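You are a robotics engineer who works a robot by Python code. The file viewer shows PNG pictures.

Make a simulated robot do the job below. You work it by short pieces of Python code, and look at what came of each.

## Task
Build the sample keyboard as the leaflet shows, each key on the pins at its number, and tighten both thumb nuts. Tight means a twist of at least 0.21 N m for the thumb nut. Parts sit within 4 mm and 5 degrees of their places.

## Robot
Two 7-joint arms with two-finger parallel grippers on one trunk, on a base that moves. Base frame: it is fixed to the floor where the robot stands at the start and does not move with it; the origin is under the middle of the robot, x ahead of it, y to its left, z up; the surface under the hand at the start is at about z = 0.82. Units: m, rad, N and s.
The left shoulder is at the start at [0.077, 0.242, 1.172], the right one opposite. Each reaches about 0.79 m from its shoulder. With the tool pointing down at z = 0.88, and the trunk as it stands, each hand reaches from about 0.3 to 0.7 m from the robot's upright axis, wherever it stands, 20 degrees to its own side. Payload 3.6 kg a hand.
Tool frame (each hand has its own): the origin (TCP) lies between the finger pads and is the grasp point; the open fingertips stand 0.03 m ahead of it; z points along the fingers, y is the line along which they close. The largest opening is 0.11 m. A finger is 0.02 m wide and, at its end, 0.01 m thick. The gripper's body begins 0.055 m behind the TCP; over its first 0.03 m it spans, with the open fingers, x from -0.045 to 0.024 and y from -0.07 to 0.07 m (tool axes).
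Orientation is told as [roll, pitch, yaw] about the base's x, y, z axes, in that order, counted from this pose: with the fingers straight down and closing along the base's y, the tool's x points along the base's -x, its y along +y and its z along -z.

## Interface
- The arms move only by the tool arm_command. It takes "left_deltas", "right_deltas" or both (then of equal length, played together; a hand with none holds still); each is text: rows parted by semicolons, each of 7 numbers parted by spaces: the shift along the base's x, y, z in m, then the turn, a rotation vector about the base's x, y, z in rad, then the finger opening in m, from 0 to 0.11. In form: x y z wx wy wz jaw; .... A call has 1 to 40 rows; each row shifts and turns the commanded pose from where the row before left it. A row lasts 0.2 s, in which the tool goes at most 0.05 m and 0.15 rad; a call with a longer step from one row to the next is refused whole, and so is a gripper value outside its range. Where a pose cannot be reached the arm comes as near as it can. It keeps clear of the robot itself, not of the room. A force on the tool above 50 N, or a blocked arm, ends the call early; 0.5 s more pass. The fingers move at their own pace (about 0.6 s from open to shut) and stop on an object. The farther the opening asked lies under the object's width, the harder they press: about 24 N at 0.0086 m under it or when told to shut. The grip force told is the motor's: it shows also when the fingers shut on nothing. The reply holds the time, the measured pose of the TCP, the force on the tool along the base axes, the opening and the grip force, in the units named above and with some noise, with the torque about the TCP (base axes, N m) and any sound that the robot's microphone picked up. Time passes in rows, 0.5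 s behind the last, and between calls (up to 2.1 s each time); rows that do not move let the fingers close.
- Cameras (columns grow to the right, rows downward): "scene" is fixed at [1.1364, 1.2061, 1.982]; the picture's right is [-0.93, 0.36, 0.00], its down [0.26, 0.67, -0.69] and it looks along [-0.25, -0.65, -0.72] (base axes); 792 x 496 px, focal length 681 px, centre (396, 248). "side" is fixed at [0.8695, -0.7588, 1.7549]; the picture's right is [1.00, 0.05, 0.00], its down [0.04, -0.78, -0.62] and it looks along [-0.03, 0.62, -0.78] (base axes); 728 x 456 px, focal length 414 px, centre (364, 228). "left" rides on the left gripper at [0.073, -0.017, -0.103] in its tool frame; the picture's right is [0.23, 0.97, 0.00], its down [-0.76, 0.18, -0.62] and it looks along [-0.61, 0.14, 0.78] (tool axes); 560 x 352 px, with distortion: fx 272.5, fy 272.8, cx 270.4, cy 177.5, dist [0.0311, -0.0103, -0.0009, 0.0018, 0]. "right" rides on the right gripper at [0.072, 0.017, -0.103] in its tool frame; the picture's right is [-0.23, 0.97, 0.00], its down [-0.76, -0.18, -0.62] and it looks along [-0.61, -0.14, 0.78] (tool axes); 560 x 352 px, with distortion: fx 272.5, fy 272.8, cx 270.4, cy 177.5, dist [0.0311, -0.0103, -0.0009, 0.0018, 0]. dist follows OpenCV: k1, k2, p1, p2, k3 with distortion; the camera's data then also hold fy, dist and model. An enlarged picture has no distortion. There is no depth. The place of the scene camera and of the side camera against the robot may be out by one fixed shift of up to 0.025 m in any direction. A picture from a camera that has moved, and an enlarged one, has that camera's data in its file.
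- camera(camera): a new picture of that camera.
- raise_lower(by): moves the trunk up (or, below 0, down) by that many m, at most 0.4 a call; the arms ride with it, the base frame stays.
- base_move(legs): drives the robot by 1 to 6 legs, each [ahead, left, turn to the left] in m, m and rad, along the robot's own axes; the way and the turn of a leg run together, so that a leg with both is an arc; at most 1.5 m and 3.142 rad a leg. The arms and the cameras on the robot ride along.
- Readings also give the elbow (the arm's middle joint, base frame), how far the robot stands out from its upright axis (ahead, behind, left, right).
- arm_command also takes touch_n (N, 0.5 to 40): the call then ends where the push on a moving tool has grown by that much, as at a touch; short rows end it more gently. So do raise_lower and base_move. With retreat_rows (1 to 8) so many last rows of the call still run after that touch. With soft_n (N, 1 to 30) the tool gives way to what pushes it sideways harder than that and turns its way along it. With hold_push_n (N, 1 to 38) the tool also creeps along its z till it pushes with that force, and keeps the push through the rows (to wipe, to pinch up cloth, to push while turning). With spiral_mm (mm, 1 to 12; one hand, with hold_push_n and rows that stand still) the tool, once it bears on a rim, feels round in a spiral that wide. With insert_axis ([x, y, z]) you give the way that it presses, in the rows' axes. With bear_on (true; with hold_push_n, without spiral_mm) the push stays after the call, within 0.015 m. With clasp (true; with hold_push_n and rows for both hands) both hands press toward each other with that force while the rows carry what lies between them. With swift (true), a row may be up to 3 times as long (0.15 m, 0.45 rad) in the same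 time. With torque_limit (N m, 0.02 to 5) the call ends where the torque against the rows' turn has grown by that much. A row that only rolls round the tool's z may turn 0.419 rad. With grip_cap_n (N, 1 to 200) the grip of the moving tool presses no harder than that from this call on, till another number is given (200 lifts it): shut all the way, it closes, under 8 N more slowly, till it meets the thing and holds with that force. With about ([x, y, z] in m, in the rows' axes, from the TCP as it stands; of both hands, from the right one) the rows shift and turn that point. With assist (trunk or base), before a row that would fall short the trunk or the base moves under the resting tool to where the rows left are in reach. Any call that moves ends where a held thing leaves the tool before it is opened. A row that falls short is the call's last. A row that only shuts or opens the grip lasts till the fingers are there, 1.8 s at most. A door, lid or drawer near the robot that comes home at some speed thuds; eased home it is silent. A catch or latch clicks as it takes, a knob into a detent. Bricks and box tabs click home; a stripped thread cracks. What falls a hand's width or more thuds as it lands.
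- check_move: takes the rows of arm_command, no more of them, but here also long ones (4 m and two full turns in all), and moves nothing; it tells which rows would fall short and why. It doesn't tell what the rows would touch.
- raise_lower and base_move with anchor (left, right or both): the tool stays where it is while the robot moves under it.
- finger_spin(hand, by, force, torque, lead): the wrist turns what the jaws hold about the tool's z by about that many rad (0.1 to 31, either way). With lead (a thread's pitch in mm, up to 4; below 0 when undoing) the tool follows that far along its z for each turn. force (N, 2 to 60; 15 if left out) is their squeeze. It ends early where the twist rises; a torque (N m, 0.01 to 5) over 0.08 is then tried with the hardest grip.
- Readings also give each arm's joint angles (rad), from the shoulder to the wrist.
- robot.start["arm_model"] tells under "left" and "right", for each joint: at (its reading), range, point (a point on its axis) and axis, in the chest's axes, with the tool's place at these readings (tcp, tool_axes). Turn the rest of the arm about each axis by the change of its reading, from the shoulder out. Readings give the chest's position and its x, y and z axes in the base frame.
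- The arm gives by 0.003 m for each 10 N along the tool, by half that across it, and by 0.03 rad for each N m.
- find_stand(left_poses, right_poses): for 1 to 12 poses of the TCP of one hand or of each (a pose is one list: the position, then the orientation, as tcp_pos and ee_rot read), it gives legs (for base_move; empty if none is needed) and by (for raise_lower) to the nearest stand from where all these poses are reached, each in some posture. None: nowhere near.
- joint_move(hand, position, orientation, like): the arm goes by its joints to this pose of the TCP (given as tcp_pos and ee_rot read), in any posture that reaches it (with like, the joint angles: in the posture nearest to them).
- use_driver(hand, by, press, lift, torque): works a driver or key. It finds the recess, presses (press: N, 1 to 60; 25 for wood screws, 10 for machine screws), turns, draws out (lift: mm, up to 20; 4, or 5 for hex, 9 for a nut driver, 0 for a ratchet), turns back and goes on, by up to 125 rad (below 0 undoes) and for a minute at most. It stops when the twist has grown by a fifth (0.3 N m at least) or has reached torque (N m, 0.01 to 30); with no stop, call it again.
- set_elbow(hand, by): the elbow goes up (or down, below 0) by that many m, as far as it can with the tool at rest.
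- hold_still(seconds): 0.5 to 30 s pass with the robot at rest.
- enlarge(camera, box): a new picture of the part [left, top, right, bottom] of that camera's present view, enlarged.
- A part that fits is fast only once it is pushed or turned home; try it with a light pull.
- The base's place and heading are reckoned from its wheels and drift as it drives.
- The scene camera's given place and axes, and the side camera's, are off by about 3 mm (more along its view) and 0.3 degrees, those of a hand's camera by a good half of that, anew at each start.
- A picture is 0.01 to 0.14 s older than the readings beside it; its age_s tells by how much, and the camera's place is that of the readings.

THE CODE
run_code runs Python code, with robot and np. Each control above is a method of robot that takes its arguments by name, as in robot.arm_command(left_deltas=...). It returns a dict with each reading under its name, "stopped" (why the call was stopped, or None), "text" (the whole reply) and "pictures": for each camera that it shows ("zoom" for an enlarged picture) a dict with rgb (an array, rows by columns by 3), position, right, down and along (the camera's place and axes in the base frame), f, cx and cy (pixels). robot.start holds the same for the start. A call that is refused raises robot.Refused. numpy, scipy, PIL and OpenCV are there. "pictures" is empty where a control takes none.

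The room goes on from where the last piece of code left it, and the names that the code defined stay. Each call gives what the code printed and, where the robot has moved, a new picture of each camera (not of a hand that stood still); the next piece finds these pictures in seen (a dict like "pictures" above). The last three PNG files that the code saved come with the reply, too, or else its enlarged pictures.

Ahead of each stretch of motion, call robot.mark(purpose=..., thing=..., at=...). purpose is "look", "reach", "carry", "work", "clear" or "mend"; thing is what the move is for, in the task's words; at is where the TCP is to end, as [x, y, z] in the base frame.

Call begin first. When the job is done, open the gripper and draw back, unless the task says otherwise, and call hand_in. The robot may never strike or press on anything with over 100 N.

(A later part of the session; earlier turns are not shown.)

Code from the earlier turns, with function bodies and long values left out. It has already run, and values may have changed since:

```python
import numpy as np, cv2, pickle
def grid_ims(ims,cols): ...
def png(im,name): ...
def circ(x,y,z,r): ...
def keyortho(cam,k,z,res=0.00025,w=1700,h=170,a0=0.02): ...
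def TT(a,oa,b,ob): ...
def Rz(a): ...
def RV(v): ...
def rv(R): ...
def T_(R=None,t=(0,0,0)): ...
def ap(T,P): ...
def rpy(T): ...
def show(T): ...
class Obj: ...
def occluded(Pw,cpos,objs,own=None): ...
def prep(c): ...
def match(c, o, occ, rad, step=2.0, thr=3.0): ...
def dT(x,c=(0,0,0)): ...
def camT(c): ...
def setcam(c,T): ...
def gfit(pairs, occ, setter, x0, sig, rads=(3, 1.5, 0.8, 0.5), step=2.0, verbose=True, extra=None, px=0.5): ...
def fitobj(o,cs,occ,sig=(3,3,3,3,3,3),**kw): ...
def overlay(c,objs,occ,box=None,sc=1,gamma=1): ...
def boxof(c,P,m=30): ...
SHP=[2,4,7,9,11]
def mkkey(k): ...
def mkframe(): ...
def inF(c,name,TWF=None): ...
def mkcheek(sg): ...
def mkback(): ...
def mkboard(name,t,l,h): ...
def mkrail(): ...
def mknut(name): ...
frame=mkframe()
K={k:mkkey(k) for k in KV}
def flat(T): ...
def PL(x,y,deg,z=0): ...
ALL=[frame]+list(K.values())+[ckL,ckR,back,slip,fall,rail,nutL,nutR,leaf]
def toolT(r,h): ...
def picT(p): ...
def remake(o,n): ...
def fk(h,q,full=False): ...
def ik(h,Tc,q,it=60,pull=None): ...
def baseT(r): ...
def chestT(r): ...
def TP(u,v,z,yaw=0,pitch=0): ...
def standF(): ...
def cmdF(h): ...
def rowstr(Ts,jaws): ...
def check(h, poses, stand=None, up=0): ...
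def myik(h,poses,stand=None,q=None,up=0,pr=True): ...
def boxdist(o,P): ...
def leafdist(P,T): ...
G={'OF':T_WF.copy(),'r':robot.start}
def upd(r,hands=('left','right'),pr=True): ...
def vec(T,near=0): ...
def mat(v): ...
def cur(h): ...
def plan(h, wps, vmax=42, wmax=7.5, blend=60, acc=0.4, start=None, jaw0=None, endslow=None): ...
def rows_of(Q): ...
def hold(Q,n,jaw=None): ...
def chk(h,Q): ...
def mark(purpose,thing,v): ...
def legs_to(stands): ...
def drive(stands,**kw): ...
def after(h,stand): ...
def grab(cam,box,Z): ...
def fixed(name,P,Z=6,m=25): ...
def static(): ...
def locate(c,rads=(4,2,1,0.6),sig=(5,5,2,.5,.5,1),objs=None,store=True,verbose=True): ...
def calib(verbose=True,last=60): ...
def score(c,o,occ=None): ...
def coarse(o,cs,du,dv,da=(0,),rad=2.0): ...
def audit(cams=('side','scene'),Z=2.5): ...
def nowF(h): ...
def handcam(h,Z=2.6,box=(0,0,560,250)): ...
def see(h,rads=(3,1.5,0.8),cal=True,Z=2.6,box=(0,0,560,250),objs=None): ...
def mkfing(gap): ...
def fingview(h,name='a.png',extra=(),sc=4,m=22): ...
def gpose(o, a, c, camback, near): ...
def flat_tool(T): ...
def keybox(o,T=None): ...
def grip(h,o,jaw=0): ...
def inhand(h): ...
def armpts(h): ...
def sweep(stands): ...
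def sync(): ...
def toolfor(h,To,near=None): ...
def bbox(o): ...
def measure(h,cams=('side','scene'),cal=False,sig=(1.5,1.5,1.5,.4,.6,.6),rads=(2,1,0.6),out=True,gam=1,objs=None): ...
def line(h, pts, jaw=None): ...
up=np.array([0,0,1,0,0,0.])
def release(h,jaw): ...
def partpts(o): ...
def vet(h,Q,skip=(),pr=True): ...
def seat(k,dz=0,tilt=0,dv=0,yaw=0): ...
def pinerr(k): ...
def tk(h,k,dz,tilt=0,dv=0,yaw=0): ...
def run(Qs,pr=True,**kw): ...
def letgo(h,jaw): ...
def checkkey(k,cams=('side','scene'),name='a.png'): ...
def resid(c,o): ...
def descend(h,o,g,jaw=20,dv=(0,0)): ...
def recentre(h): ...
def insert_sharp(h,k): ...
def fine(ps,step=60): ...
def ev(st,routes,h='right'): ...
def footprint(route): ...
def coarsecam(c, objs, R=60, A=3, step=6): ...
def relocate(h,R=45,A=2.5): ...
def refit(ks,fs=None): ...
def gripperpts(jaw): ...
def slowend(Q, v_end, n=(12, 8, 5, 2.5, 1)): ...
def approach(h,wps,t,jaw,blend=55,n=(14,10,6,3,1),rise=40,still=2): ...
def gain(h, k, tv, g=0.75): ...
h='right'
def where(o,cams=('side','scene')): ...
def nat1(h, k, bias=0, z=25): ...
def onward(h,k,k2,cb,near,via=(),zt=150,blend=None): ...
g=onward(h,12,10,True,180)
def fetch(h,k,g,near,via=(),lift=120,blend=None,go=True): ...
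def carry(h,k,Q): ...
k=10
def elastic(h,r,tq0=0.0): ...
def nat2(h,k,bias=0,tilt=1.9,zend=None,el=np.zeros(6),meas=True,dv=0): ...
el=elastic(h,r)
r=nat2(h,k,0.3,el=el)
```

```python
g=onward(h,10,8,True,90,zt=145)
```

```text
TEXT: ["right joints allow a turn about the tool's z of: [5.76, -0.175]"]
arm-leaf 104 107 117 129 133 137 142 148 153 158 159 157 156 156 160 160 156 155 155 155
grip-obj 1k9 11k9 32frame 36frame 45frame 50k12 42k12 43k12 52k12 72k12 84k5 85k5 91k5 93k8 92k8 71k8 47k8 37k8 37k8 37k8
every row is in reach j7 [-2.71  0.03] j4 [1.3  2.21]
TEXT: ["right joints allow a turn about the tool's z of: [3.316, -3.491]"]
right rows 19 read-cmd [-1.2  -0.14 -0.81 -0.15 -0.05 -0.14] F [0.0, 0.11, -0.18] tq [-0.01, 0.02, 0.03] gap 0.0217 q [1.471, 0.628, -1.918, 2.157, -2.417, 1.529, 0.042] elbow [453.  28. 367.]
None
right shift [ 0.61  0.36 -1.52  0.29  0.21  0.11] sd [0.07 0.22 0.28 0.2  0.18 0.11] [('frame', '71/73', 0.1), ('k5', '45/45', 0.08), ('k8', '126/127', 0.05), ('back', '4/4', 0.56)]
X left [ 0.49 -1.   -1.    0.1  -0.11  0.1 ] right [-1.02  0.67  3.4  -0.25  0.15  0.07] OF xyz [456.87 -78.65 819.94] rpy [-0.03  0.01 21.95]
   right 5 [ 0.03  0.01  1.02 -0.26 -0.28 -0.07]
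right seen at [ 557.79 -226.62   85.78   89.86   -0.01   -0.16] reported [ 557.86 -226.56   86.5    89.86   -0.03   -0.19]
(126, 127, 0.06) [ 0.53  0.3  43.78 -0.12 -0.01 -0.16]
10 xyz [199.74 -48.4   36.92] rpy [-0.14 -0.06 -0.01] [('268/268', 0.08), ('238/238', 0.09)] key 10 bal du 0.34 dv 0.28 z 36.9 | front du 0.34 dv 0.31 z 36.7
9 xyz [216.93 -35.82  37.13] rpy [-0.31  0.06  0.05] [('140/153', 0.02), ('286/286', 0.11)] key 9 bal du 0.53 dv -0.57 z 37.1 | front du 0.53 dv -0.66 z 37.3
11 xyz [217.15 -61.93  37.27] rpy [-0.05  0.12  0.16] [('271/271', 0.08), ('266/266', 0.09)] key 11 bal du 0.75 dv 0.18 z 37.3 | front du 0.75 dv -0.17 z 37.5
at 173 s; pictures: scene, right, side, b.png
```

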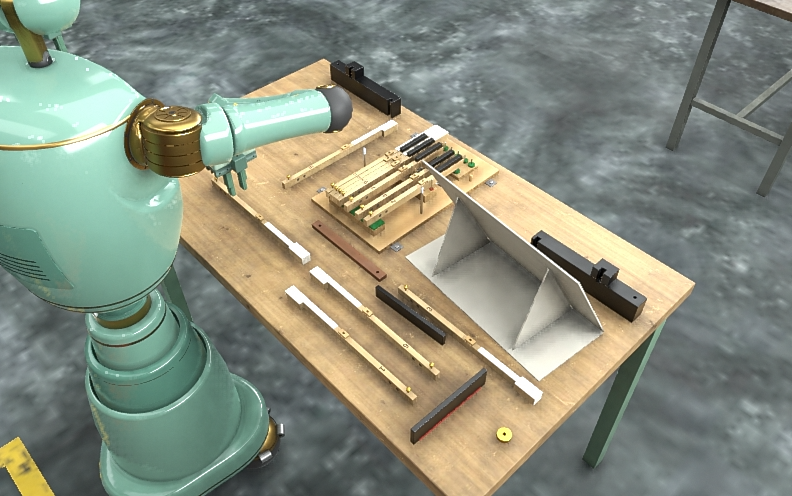

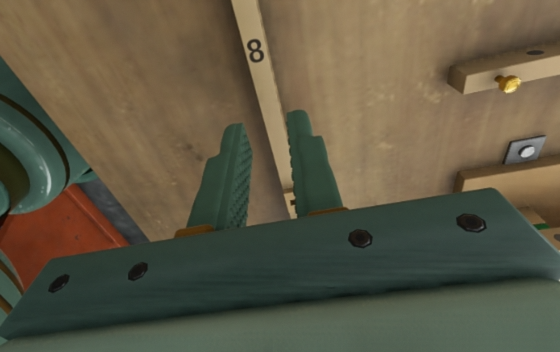

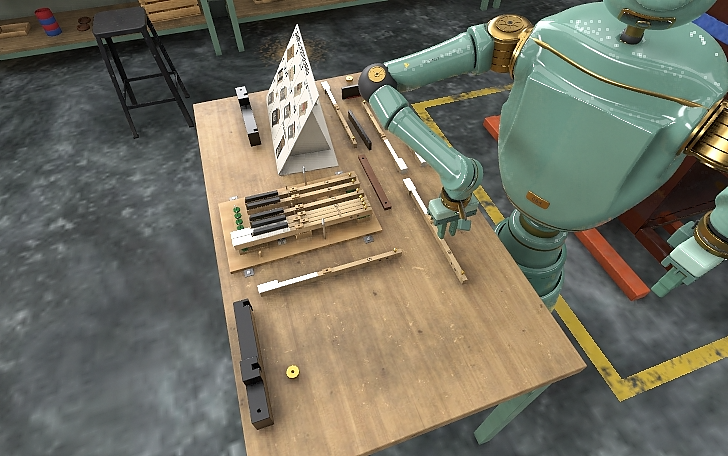

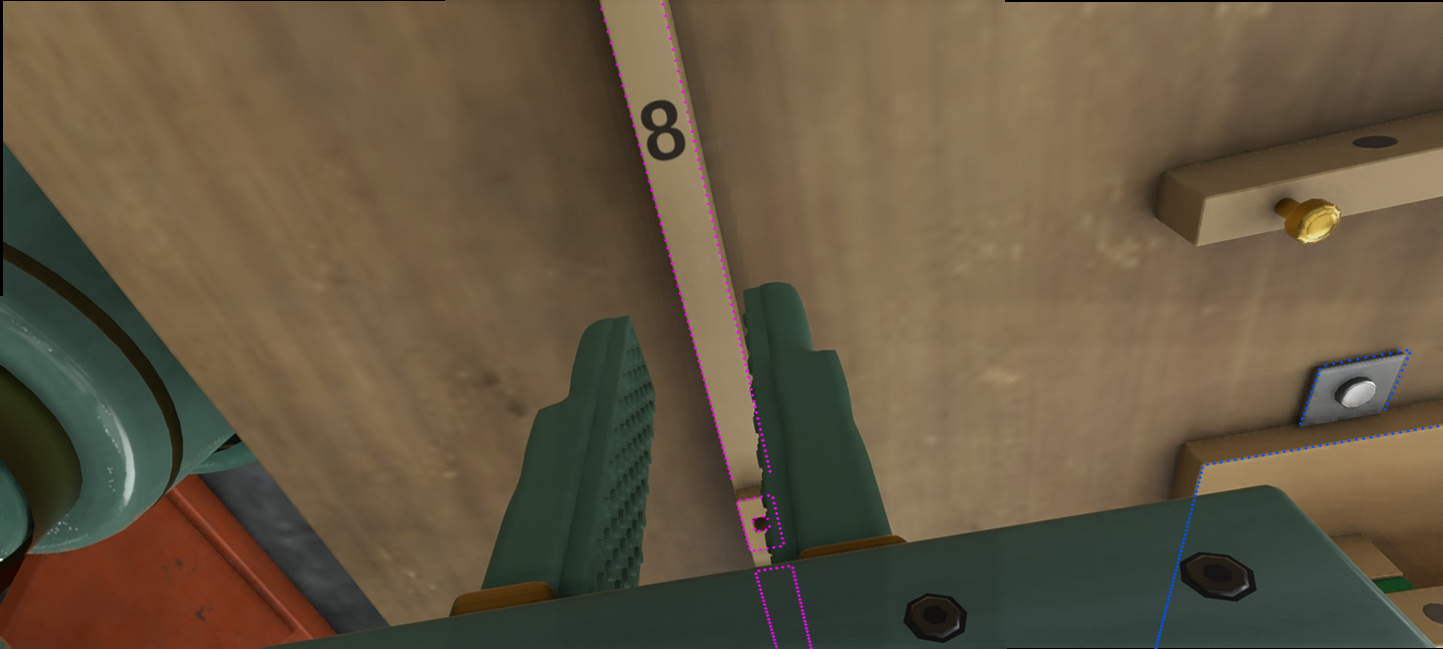

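```python
k=8
Q=fetch(h,k,g,180,via=[(470,-165,165,112,0,0)],lift=85,blend=[45,70,60],go=False) if False else None
def fetch(h,k,g,near,via=(),lift=120,blend=60):
    o=K[k]; c=descend(h,o,g,22)
    r=grip(h,o); assert abs(r[h+'_finger_gap']*1000-11.4)<0.8; recentre(h); print(inhand(h))
    v0=cur(h); t=toolfor(h,seat(k,38),near)
    Q=approach(h,[(v0+lift*up,0)]+[(np.array(w,float),0) for w in via],t,0,blend=blend,n=(8,5,2.5,1),rise=30)
    vet(h,Q); return Q
def carry(h,k,Q):
    s=chk(h,Q); assert 'every row is in reach' in s,s
    mark('carry','key %d'%k,Q[-1,:6]-30*up)
    r=run({h:Q}); print(r['stopped'])
    c,fs=measure(h); pinerr(k); return r
Q=fetch(h,k,g,180,via=[(475,-168,165,112,0,0)],lift=75,blend=[40,70])
print(np.round(Q[:,:4]))
```

```text
right shift [ 0.02 -0.02 -0.01  0.07  0.08  0.  ] sd [0.06 0.18 0.21 0.11 0.1  0.07] [('frame', '71/73', 0.16), ('k5', '45/45', 0.06), ('k8', '126/127', 0.06), ('back', '4/4', 0.38)]
right seen at [ 557.85 -226.67   85.77   89.86    0.03   -0.12] reported [ 557.86 -226.56   86.5    89.86   -0.03   -0.19]
k8 match 126 127 0.06
TEXT: ["right joints allow a turn about the tool's z of: [3.316, -3.491]"]
right rows 6 read-cmd [-0.54  0.62  0.45  0.01  0.09 -0.11] F [-0.2, -0.8, 0.7] tq [0.0, 0.02, 0.02] gap 0.0217 q [1.381, 0.6, -1.951, 2.065, -2.48, 1.457, 0.049] elbow [460.  22. 339.]
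right shift [-0.18 -0.29  0.25 -0.02 -0.02 -0.03] sd [0.07 0.27 0.2  0.11 0.12 0.09] [('frame', '21/21', 0.11), ('k5', '21/21', 0.1), ('k8', '113/113', 0.06)]
right seen at [ 557.08 -227.21   42.25   89.98    0.08   -0.12] reported [ 556.78 -226.23   43.18   89.98    0.04   -0.18]
match 113 113 0.07 err [-0.18 -0.29  0.25 -0.01  0.08 -0.12]
TEXT: ["right joints allow a turn about the tool's z of: [3.316, -3.491]"]
gap 0.0115 24.0 F [-0.5, 0.1, -0.2]
tool in part: xyz [82.29  0.   42.25] rpy [0.   0.08 0.  ]
arm-leaf 151 151 154 157 156 159 163 167 163 157 151 145 140 135 131 121 112 108 105 104 103 103 103
grip-obj 87k5 94k5 104k5 112k5 106k5 103k5 104k5 99k12 81k12 67k12 62k12 62k12 66k10 68frame 66frame 65k7 47k7 39k7 34k7 31k7 30k7 30k7 30k7
part-leaf 331 326 315 279 222 173 138 115 111 122 143 171 194 210 212 204 203 204 204 204 204 204 204
part-obj 41k6 41k6 44k6 64k6 73k2 42k2 46k4 50k10 38frame 50frame 50k12 50k12 49k12 49k12 49k10 38k9 20k9 12k9 7k9 5k9 4k9 4k9 4k9
part-chest 169 168 166 174 194 203 206 209 214 222 232 246 263 283 305 329 333 333 334 334 334 334 334
every row is in reach j7 [ 0.06 -2.71] j4 [1.43 2.21]
[[ 557. -227.   42.   90.]
 [ 557. -227.   52.   90.]
 [ 557. -227.   78.   90.]
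 [ 547. -220.  116.   93.]
 [ 521. -202.  138.  100.]
 [ 495. -182.  152.  107.]
 [ 471. -165.  161.  114.]
 [ 448. -148.  164.  121.]
 [ 427. -132.  165.  129.]
 [ 407. -116.  165.  136.]
 [ 386. -101.  164.  143.]
 [ 365.  -85.  164.  151.]
 [ 345.  -69.  164.  158.]
 [ 324.  -54.  164.  165.]
 [ 303.  -38.  164.  172.]
 [ 283.  -23.  152.  179.]
 [ 282.  -22.  134.  180.]
 [ 282.  -22.  126.  180.]
 [ 282.  -22.  121.  180.]
 [ 282.  -22.  118.  180.]
 [ 282.  -22.  117.  180.]
 [ 282.  -22.  117.  180.]
 [ 282.  -22.  117.  180.]]
at 175 s; pictures: scene, right, side, 984_zoom.png, 985_zoom.png, 986_zoom.png
```

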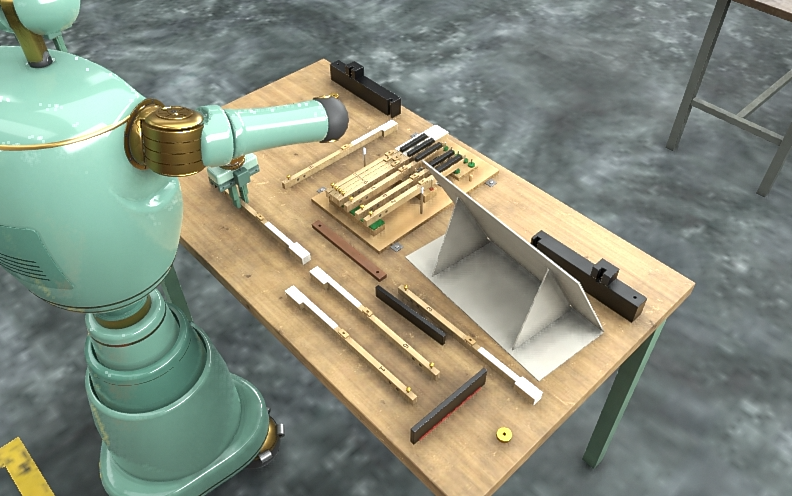

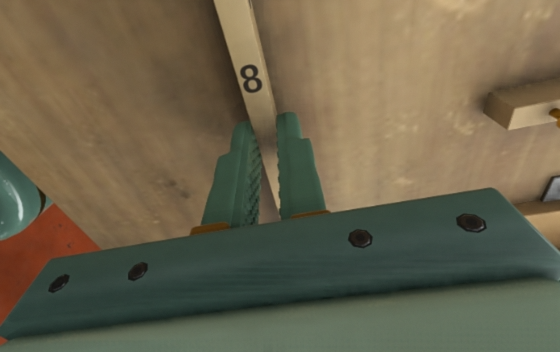

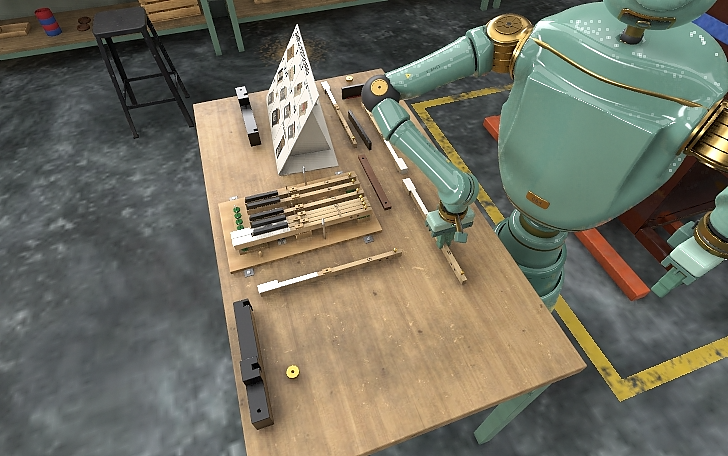

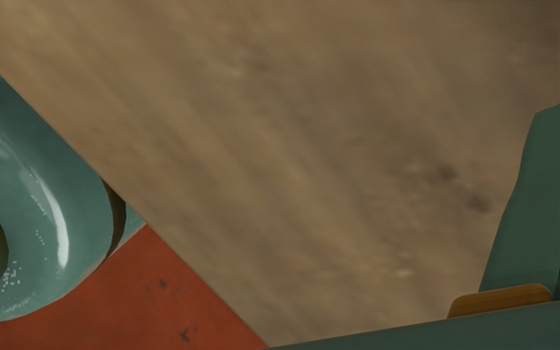

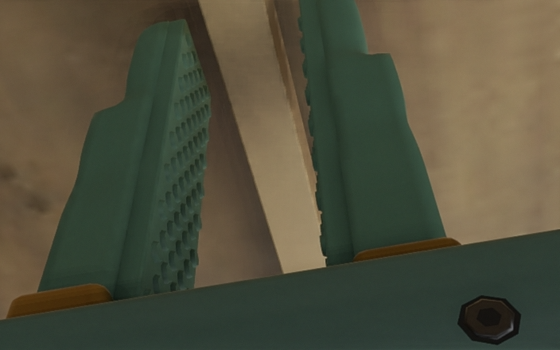

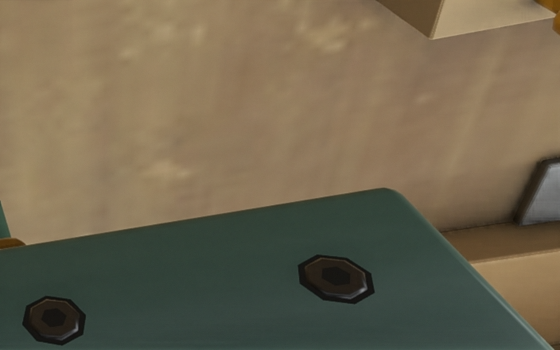

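```python
r=carry(h,k,Q)
```

```text
TEXT: ["right joints allow a turn about the tool's z of: [5.76, -0.175]"]
right rows 22 read-cmd [ 0.3   2.92  0.53 -0.18  0.18 -0.07] F [0.16, -0.12, -0.88] tq [0.02, -0.06, 0.0] gap 0.0115 q [1.747, 1.028, -2.107, 1.426, -1.822, 1.318, -2.707] elbow [482. 146. 431.]
None
right shift [ 0.4   0.94 -0.18 -0.17 -0.09  0.03] sd [0.1  0.02 0.05 0.03 0.07 0.04] [('frame', '210/216', 0.03), ('k2', '161/172', 0.03), ('k4', '112/118', 0.07), ('k5', '133/144', 0.16), ('k7', '57/66', 0.02), ('k9', '69/76', 0.07), ('k10', '121/122', 0.11), ('k11', '152/157', 0.08), ('k12', '145/145', 0.4), ('ckR', '10/10', 0.58)]
right seen at [282.01 -20.73 116.98 179.83   0.09  -0.04] reported [282.28 -19.66 117.07 179.82   0.14  -0.05]
[('side', 'k8', '366/366', 0.06), ('scene', 'k8', '330/353', 0.11), ('right', 'k8', '66/83', 0.13)] sd [0.09 0.05 0.06 0.36 0.05 0.05]
k8 by hand xyz [199.81 -20.43  74.56] rpy [ 0.09 -0.12 -0.17] | fitted xyz [199.39 -20.39  74.1 ] rpy [-0.07 -0.36 -0.21]
tool in part: xyz [82.89 -0.1  42.36] rpy [0.16 0.32 0.04]
key 8 bal du -0.01 dv 1.43 z 74.1 | front du -0.01 dv 1.98 z 73.2
at 179 s; pictures: scene, right, side, b.png, a.png
```

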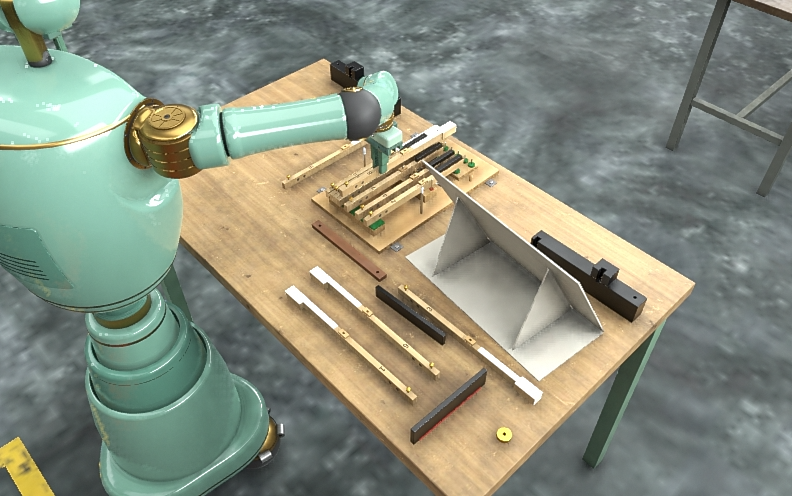

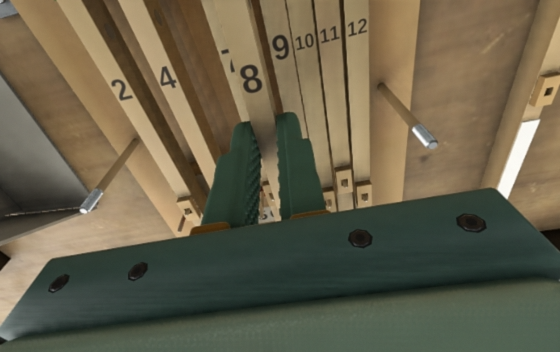

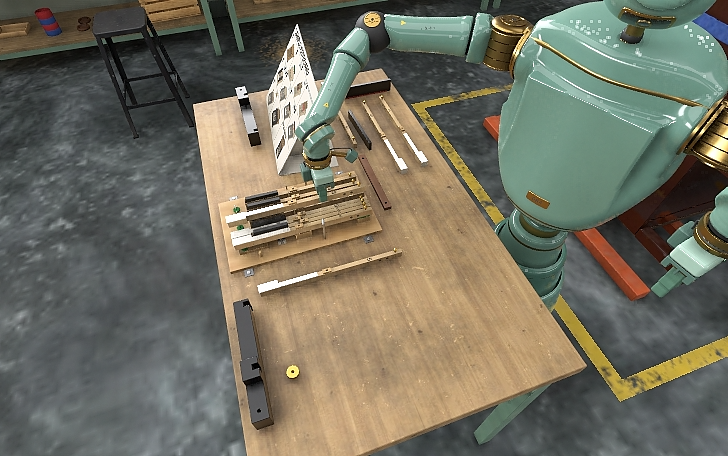

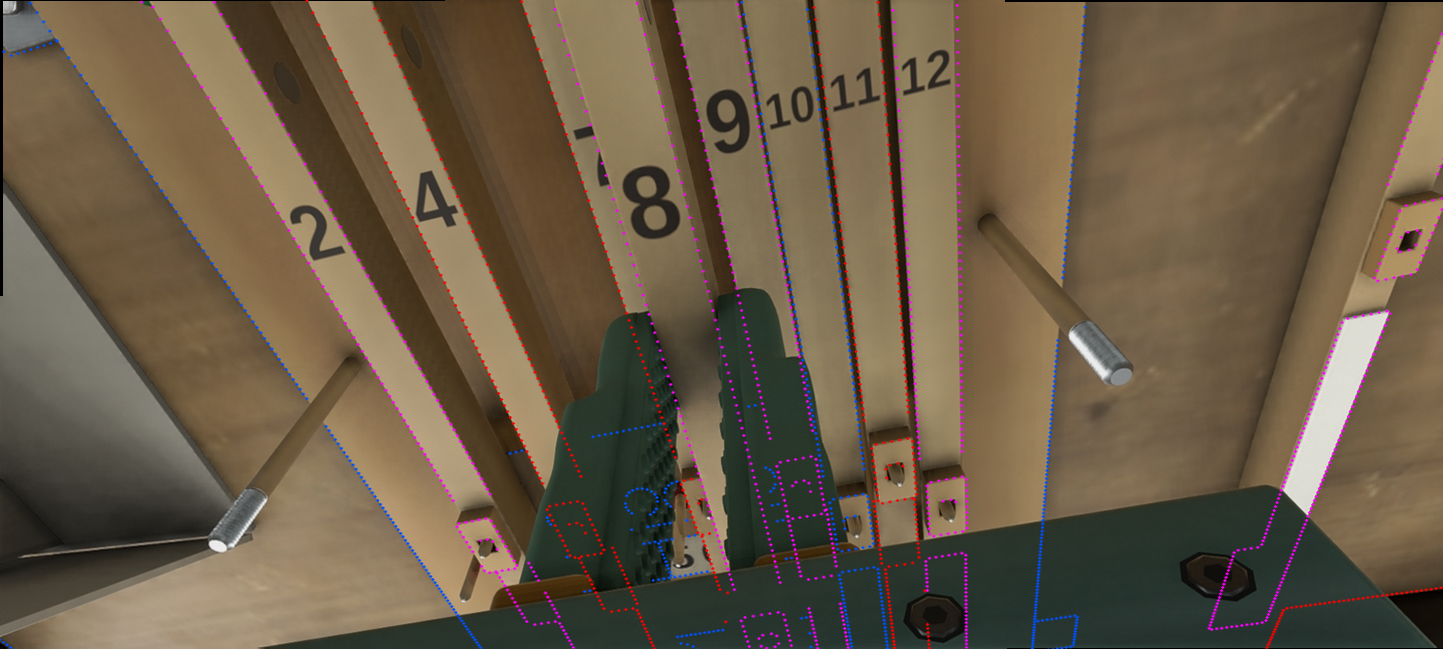

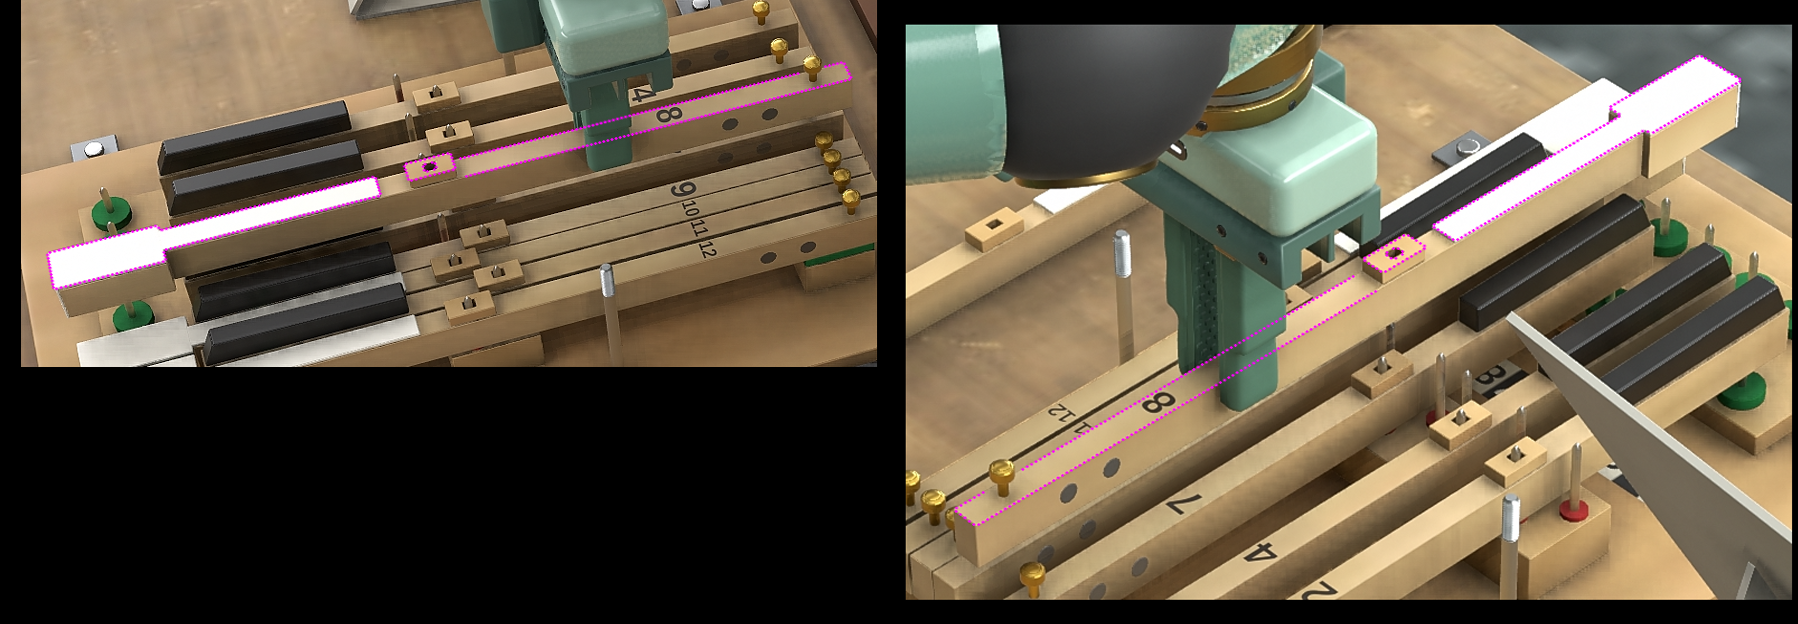

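```python
def nat1(h,k,bias=0,z=25,gv=0.6,gu=0.85):
    y=-np.degrees(bias/151)
    e=tk(h,k,K[k].T[2,3]-36.9,0,0,y)-cur(h); back=np.r_[(1-gu)*e[0],(1-gv)*e[1],0,0.25*e[3],0.3*e[4],0]
    f=lambda dz,tl: tk(h,k,dz,tl,0,y)-back
    Q=hold(line(h,[(f(33.5,0.4),2),(f(29,0.5),3),(f(z,0.6),2)]),2)
    mark('work','key %d'%k,tk(h,k,7,2)); r=run({h:Q},touch_n=4.0); print('stopped',r['stopped'])
    c,fs=measure(h); pinerr(k); return r
r=nat1(h,k,0.3,gv=0.55)
```

```text
TEXT: ["right joints allow a turn about the tool's z of: [5.76, -0.175]"]
right rows 9 read-cmd [ 0.77 -1.94  0.31 -0.03 -0.1   0.14] F [-0.12, 0.15, -0.75] tq [0.02, -0.04, 0.01] gap 0.0115 q [1.716, 1.016, -2.101, 1.408, -1.817, 1.29, -2.697] elbow [481. 143. 423.]
stopped None
right shift [ 0.16 -0.92  0.69  0.05  0.13 -0.04] sd [0.11 0.02 0.05 0.03 0.07 0.04] [('frame', '185/186', 0.04), ('k2', '160/168', 0.05), ('k4', '117/125', 0.08), ('k5', '110/115', 0.13), ('k7', '55/58', 0.06), ('k9', '64/72', 0.13), ('k10', '106/111', 0.14), ('k11', '142/143', 0.06), ('k12', '132/138', 0.4), ('ckR', '6/6', 0.6)]
right seen at [282.06 -22.44 105.81 179.85   0.06  -0.07] reported [282.84 -22.33 105.52 179.86   0.08  -0.16]
[('side', 'k8', '366/366', 0.06), ('scene', 'k8', '338/352', 0.15), ('right', 'k8', '75/80', 0.11)] sd [0.09 0.05 0.06 0.36 0.05 0.04]
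k8 by hand xyz [199.46 -22.13  62.89] rpy [-0.1  -0.39 -0.19] | fitted xyz [199.56 -22.19  62.9 ] rpy [-0.26 -0.38 -0.23]
tool in part: xyz [82.79 -0.11 42.36] rpy [0.32 0.31 0.07]
key 8 bal du 0.16 dv -0.37 z 62.9 | front du 0.15 dv 0.23 z 61.9
at 182 s; pictures: scene, right, side, b.png, a.png
```

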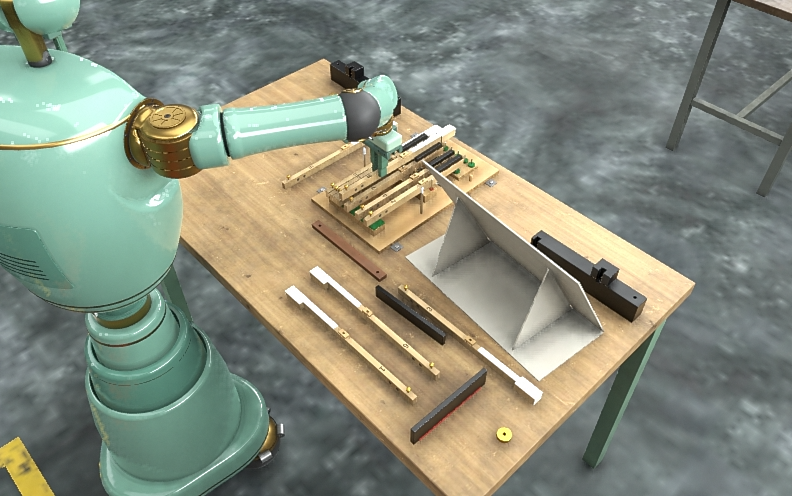

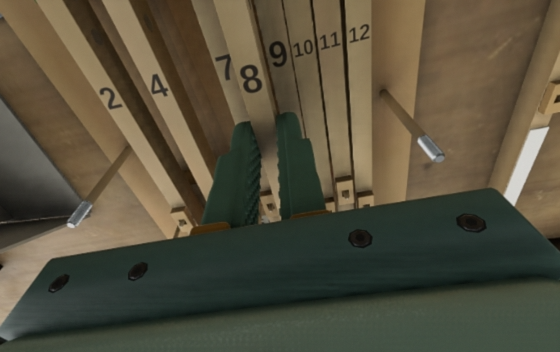

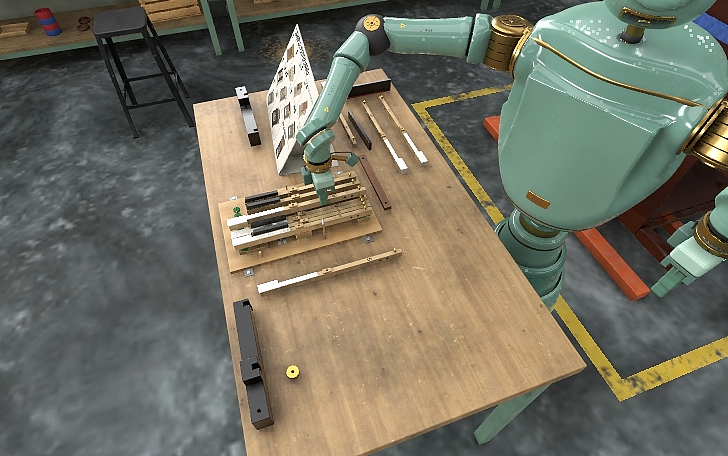

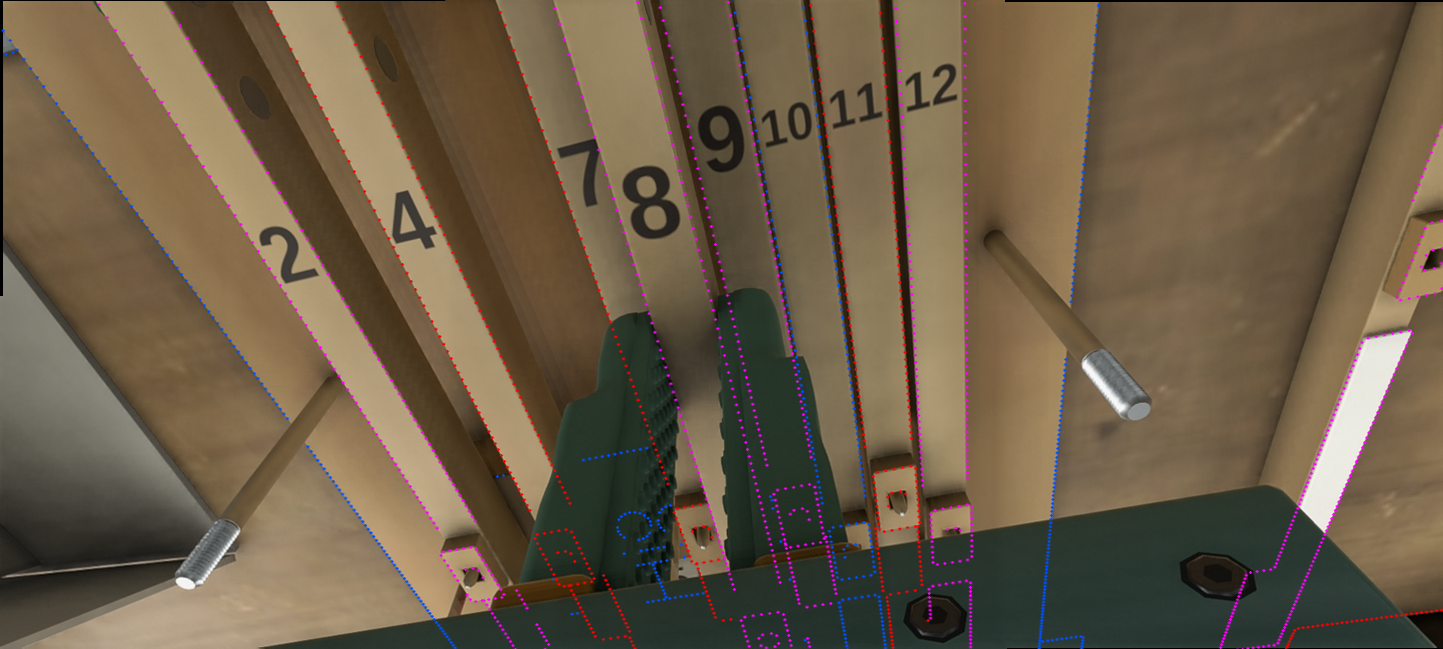

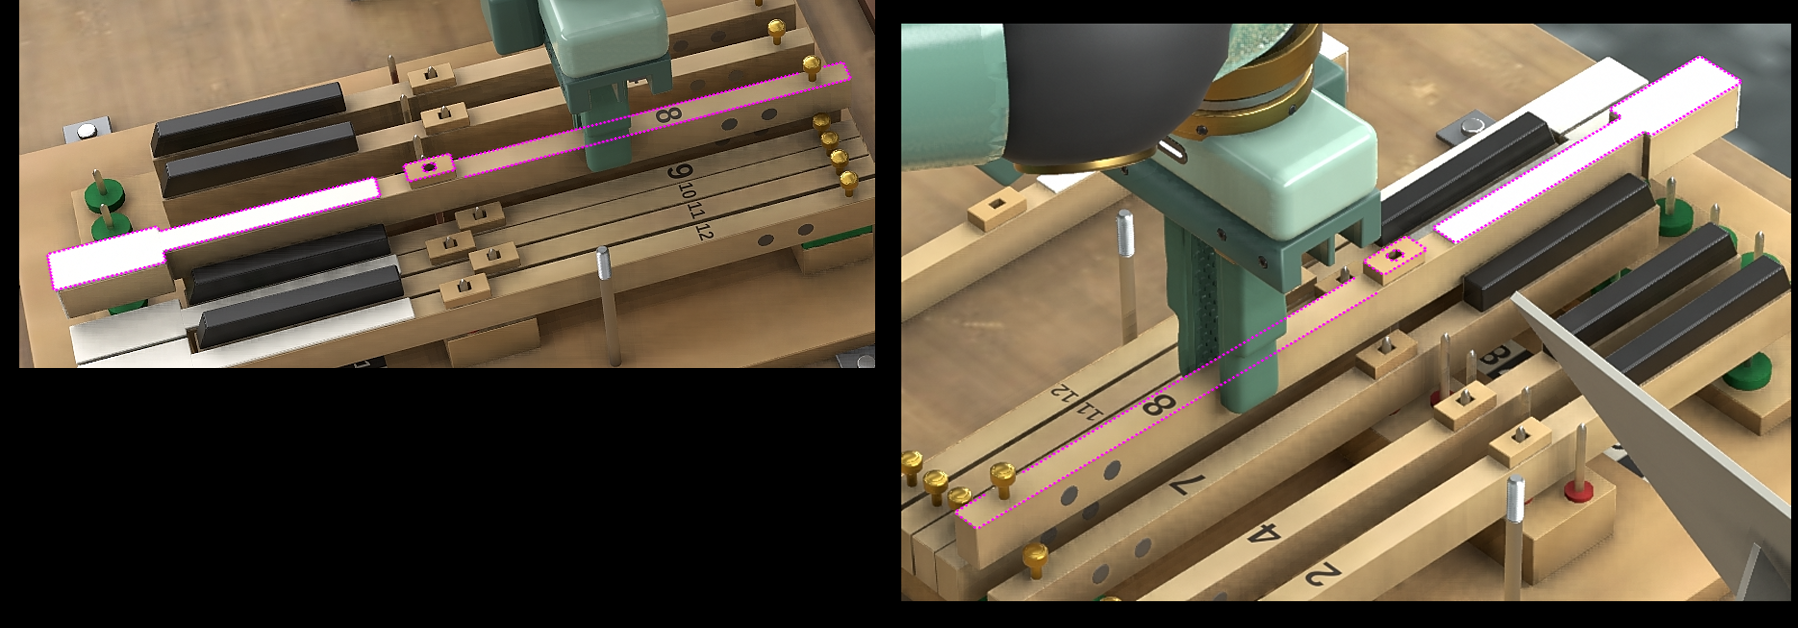

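```python
r=nat2(h,k,0.55,dv=-0.15)
```

```text
zend 6.316903007701882
TEXT: ["right joints allow a turn about the tool's z of: [5.76, -0.175]"]
right rows 12 read-cmd [-1.12 -0.3   1.01 -0.14  0.1  -0.21] F [0.94, 1.44, 0.69] tq [0.03, -0.06, 0.0] gap 0.0115 q [1.665, 0.974, -2.094, 1.333, -1.777, 1.285, -2.737] elbow [477. 130. 415.]
stopped None 
right shift [-0.68 -0.27  0.45  0.08 -0.04 -0.  ] sd [0.14 0.03 0.05 0.04 0.07 0.05] [('frame', '154/155', 0.03), ('k2', '144/145', 0.04), ('k4', '117/125', 0.05), ('k5', '62/62', 0.04), ('k7', '45/45', 0.06), ('k9', '57/64', 0.2), ('k10', '93/94', 0.12), ('k11', '116/123', 0.07), ('k12', '115/118', 0.4)]
right seen at [280.41 -22.58  88.75 179.81   0.46  -1.81] reported [280.8  -22.45  89.02 179.83   0.44  -1.88]
[('side', 'k8', '312/316', 0.06), ('scene', 'k8', '290/302', 0.05), ('right', 'k8', '75/77', 0.03)] sd [0.1  0.05 0.06 0.36 0.05 0.05]
k8 by hand xyz [199.26 -21.97  43.34] rpy [ 0.15 -2.12 -0.27] | fitted xyz [199.24 -22.13  43.37] rpy [ 0.08 -2.11 -0.2 ]
tool in part: xyz [82.79 -0.11 42.35] rpy [0.39 0.3  0.  ]
key 8 bal du -0.16 dv -0.30 z 43.4 | front du -0.06 dv 0.22 z 37.8
at 184 s; pictures: scene, right, side, b.png, a.png
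```

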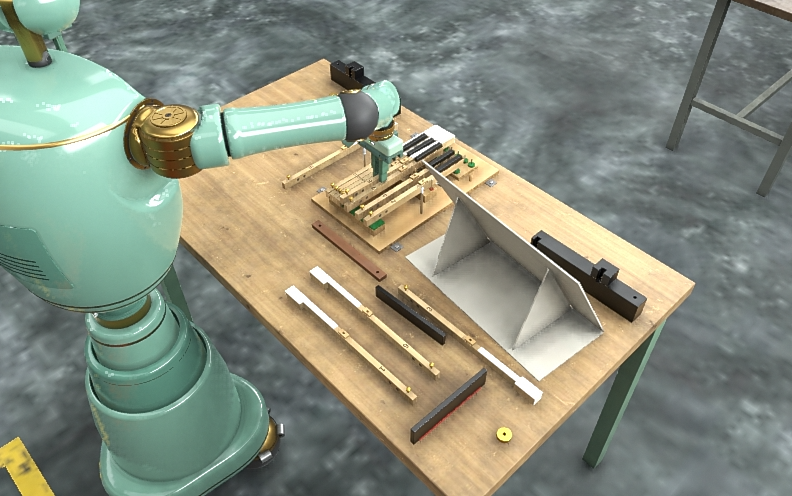

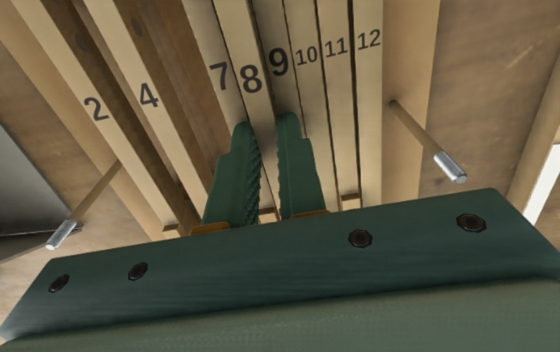

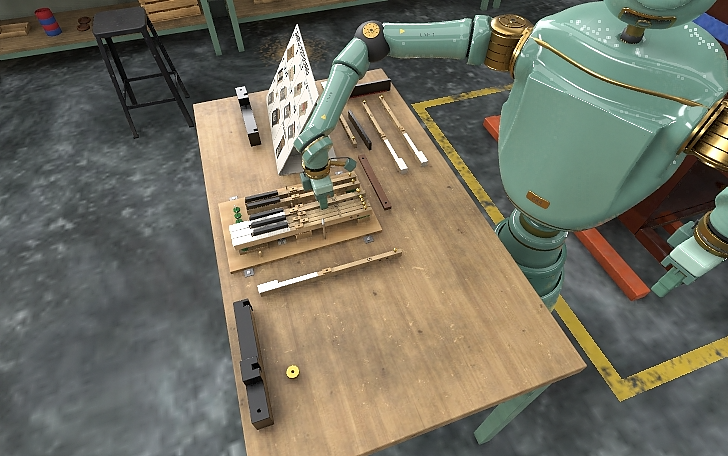

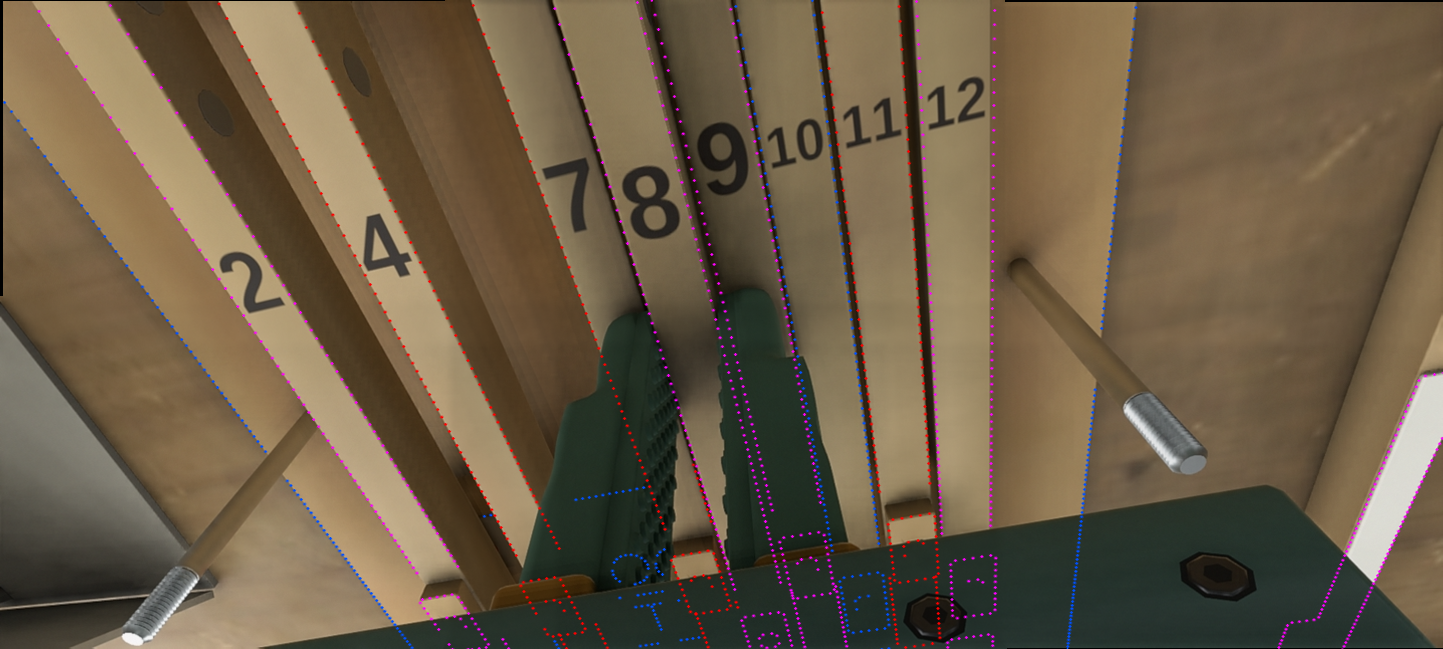

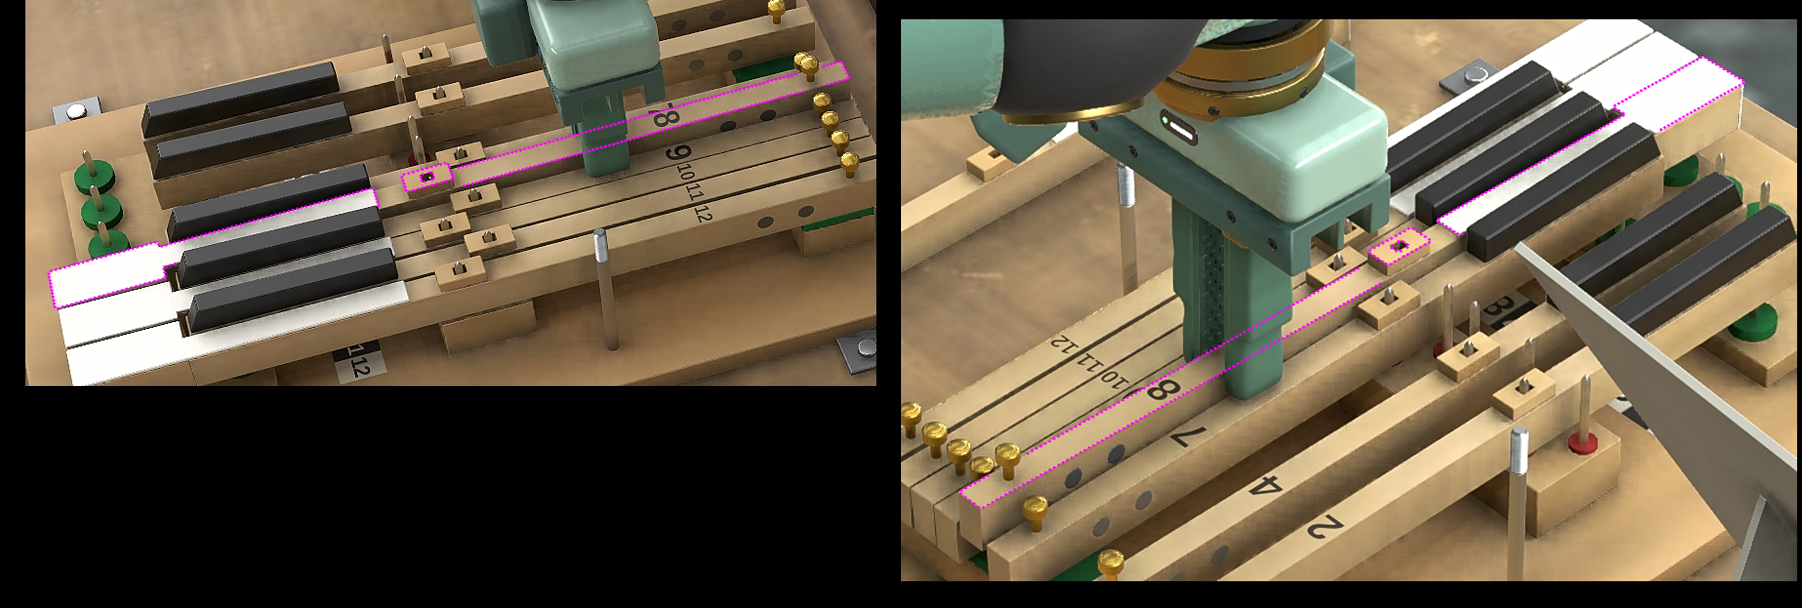

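```python
def onward(h,k,k2,cb,near,via=(),zt=145,blend=None,dry=False,jv=22):
    v0=cur(h); o=K[k2]; g=gpose(o,82,42,cb,near)
    top=np.r_[v0[:2],zt,v0[3],0,0]
    wps=[(top,17)]+[(np.array(w,float),22) for w in via]+[(g+100*up,22),(g+45*up,22)]
    mk=lambda **kw: hold(plan(h,wps,blend=blend or [25]+[70]*len(via)+[45],**kw),2)
    if dry:
        hd=G['held'].pop(h); Q=mk(jaw0=17); vet(h,Q); G['held'][h]=hd; return Q
    mark('clear','key %d'%k,top); letgo(h,17); K[k].T=seat(k)
    mark('reach','key %d'%k2,g)
    Q=mk(); s=chk(h,Q); assert 'every row is in reach' in s,s
    r=run({h:Q}); print(r['stopped'])
    c=see(h); print(resid(c,o), np.round(cur(h)-g,2))
    fs=refit([k]+[j for j in (k-1,k+1) if j in SHP])
    png(overlay(c,[o,frame],ALL),'b.png')
    png(grid_ims([overlay(q,[K[k]],ALL) for q in fs],2),'a.png')
    return g
Q=onward(h,8,6,False,90,via=[(470,90,150,135,0,0)],dry=True); print(np.round(Q[:,:4]))
```

```text
arm-leaf 93 97 108 105 87 78 80 90 91 94 87 85 93 102 112 126 137 142 142 142
grip-obj 1k9 3k8 27k8 48k8 48k8 41k8 46k2 49k2 61k2 85k2 97slip 87slip 84slip 83slip 84slip 70slip 47k6 37k6 37k6 37k6
every row is in reach j7 [-2.73 -1.97] j4 [1.33 2.22]
[[280. -23.  89. 180.]
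 [280. -23.  98. 180.]
 [281. -23. 124. 180.]
 [303.  -9. 146. 175.]
 [333.   9. 146. 167.]
 [363.  26. 147. 160.]
 [393.  44. 148. 153.]
 [423.  62. 149. 146.]
 [450.  84. 149. 139.]
 [473. 112. 149. 132.]
 [491. 145. 148. 125.]
 [506. 183. 147. 118.]
 [520. 220. 146. 110.]
 [535. 257. 144. 103.]
 [549. 294. 143.  96.]
 [561. 324. 122.  91.]
 [562. 328.  97.  90.]
 [562. 328.  87.  90.]
 [562. 328.  87.  90.]
 [562. 328.  87.  90.]]
at 184 s; pictures: scene, side
```

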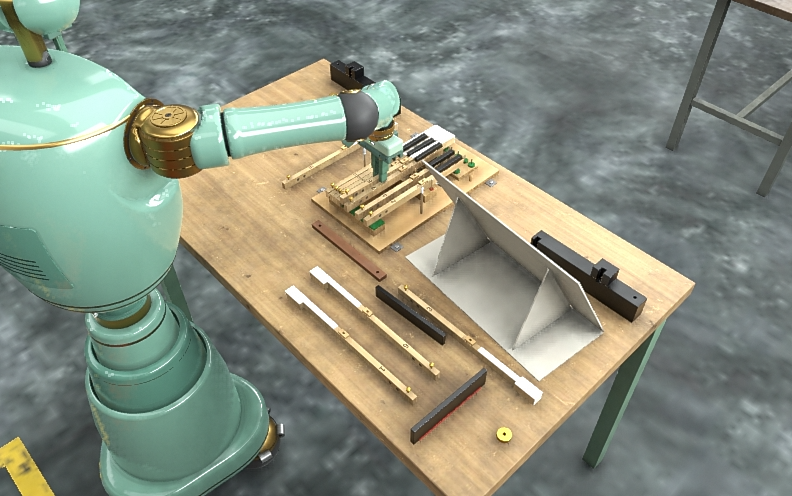

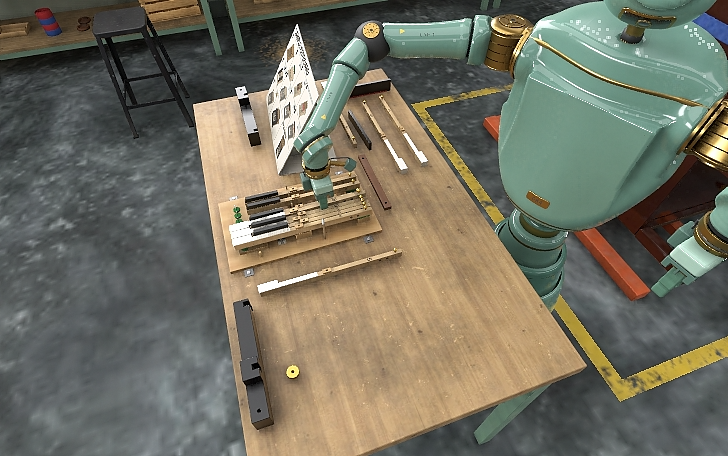

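```python
g=onward(h,8,6,False,90,via=[(470,90,150,135,0,0)])
```

```text
TEXT: ["right joints allow a turn about the tool's z of: [5.76, -0.175]"]
TEXT: ["right joints allow a turn about the tool's z of: [5.411, -1.047]"]
right rows 19 read-cmd [ 2.19 -1.13  0.79  0.07 -0.08  0.2 ] F [-0.45, 0.08, -0.38] tq [0.0, -0.01, 0.01] gap 0.0214 q [1.908, 2.379, -2.084, 1.82, -2.278, 1.527, -2.049] elbow [837. 293. 364.]
None
right shift [ 0.93 -0.54 -0.27 -0.13 -0.14 -0.24] sd [0.06 0.14 0.08 0.17 0.14 0.07] [('k1', '134/134', 0.04), ('k3', '134/134', 0.02), ('k6', '126/126', 0.04), ('slip', '135/135', 0.39)]
X left [ 0.49 -1.   -1.    0.1  -0.11  0.1 ] right [-1.    0.67  3.4  -0.25  0.15  0.08] OF xyz [457.03 -78.37 820.05] rpy [-0.01  0.   21.93]
   right 5 [1.05 0.66 0.18 0.06 0.03 0.29]
right seen at [563.25 327.84  86.68  89.97  -0.14   0.12] reported [564.28 328.57  86.91  90.07  -0.13   0.14]
(126, 126, 0.08) [ 0.86 -0.54 44.68  0.   -0.14  0.12]
8 xyz [199.72 -21.87  36.91] rpy [-0.06 -0.07 -0.1 ] [('305/305', 0.1), ('320/320', 0.06)] key 8 bal du 0.32 dv -0.05 z 36.9 | front du 0.31 dv 0.20 z 36.7
7 xyz [216.78  -8.4   37.13] rpy [-0.14  0.05  0.28] [('222/232', 0.03), ('288/288', 0.1)] key 7 bal du 0.38 dv -0.01 z 37.1 | front du 0.39 dv -0.60 z 37.2
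9 xyz [216.91 -35.27  37.18] rpy [-0.34  0.09  0.16] [('232/232', 0.03), ('229/229', 0.1)] key 9 bal du 0.51 dv -0.02 z 37.2 | front du 0.51 dv -0.35 z 37.4
at 189 s; pictures: scene, right, side, b.png
```

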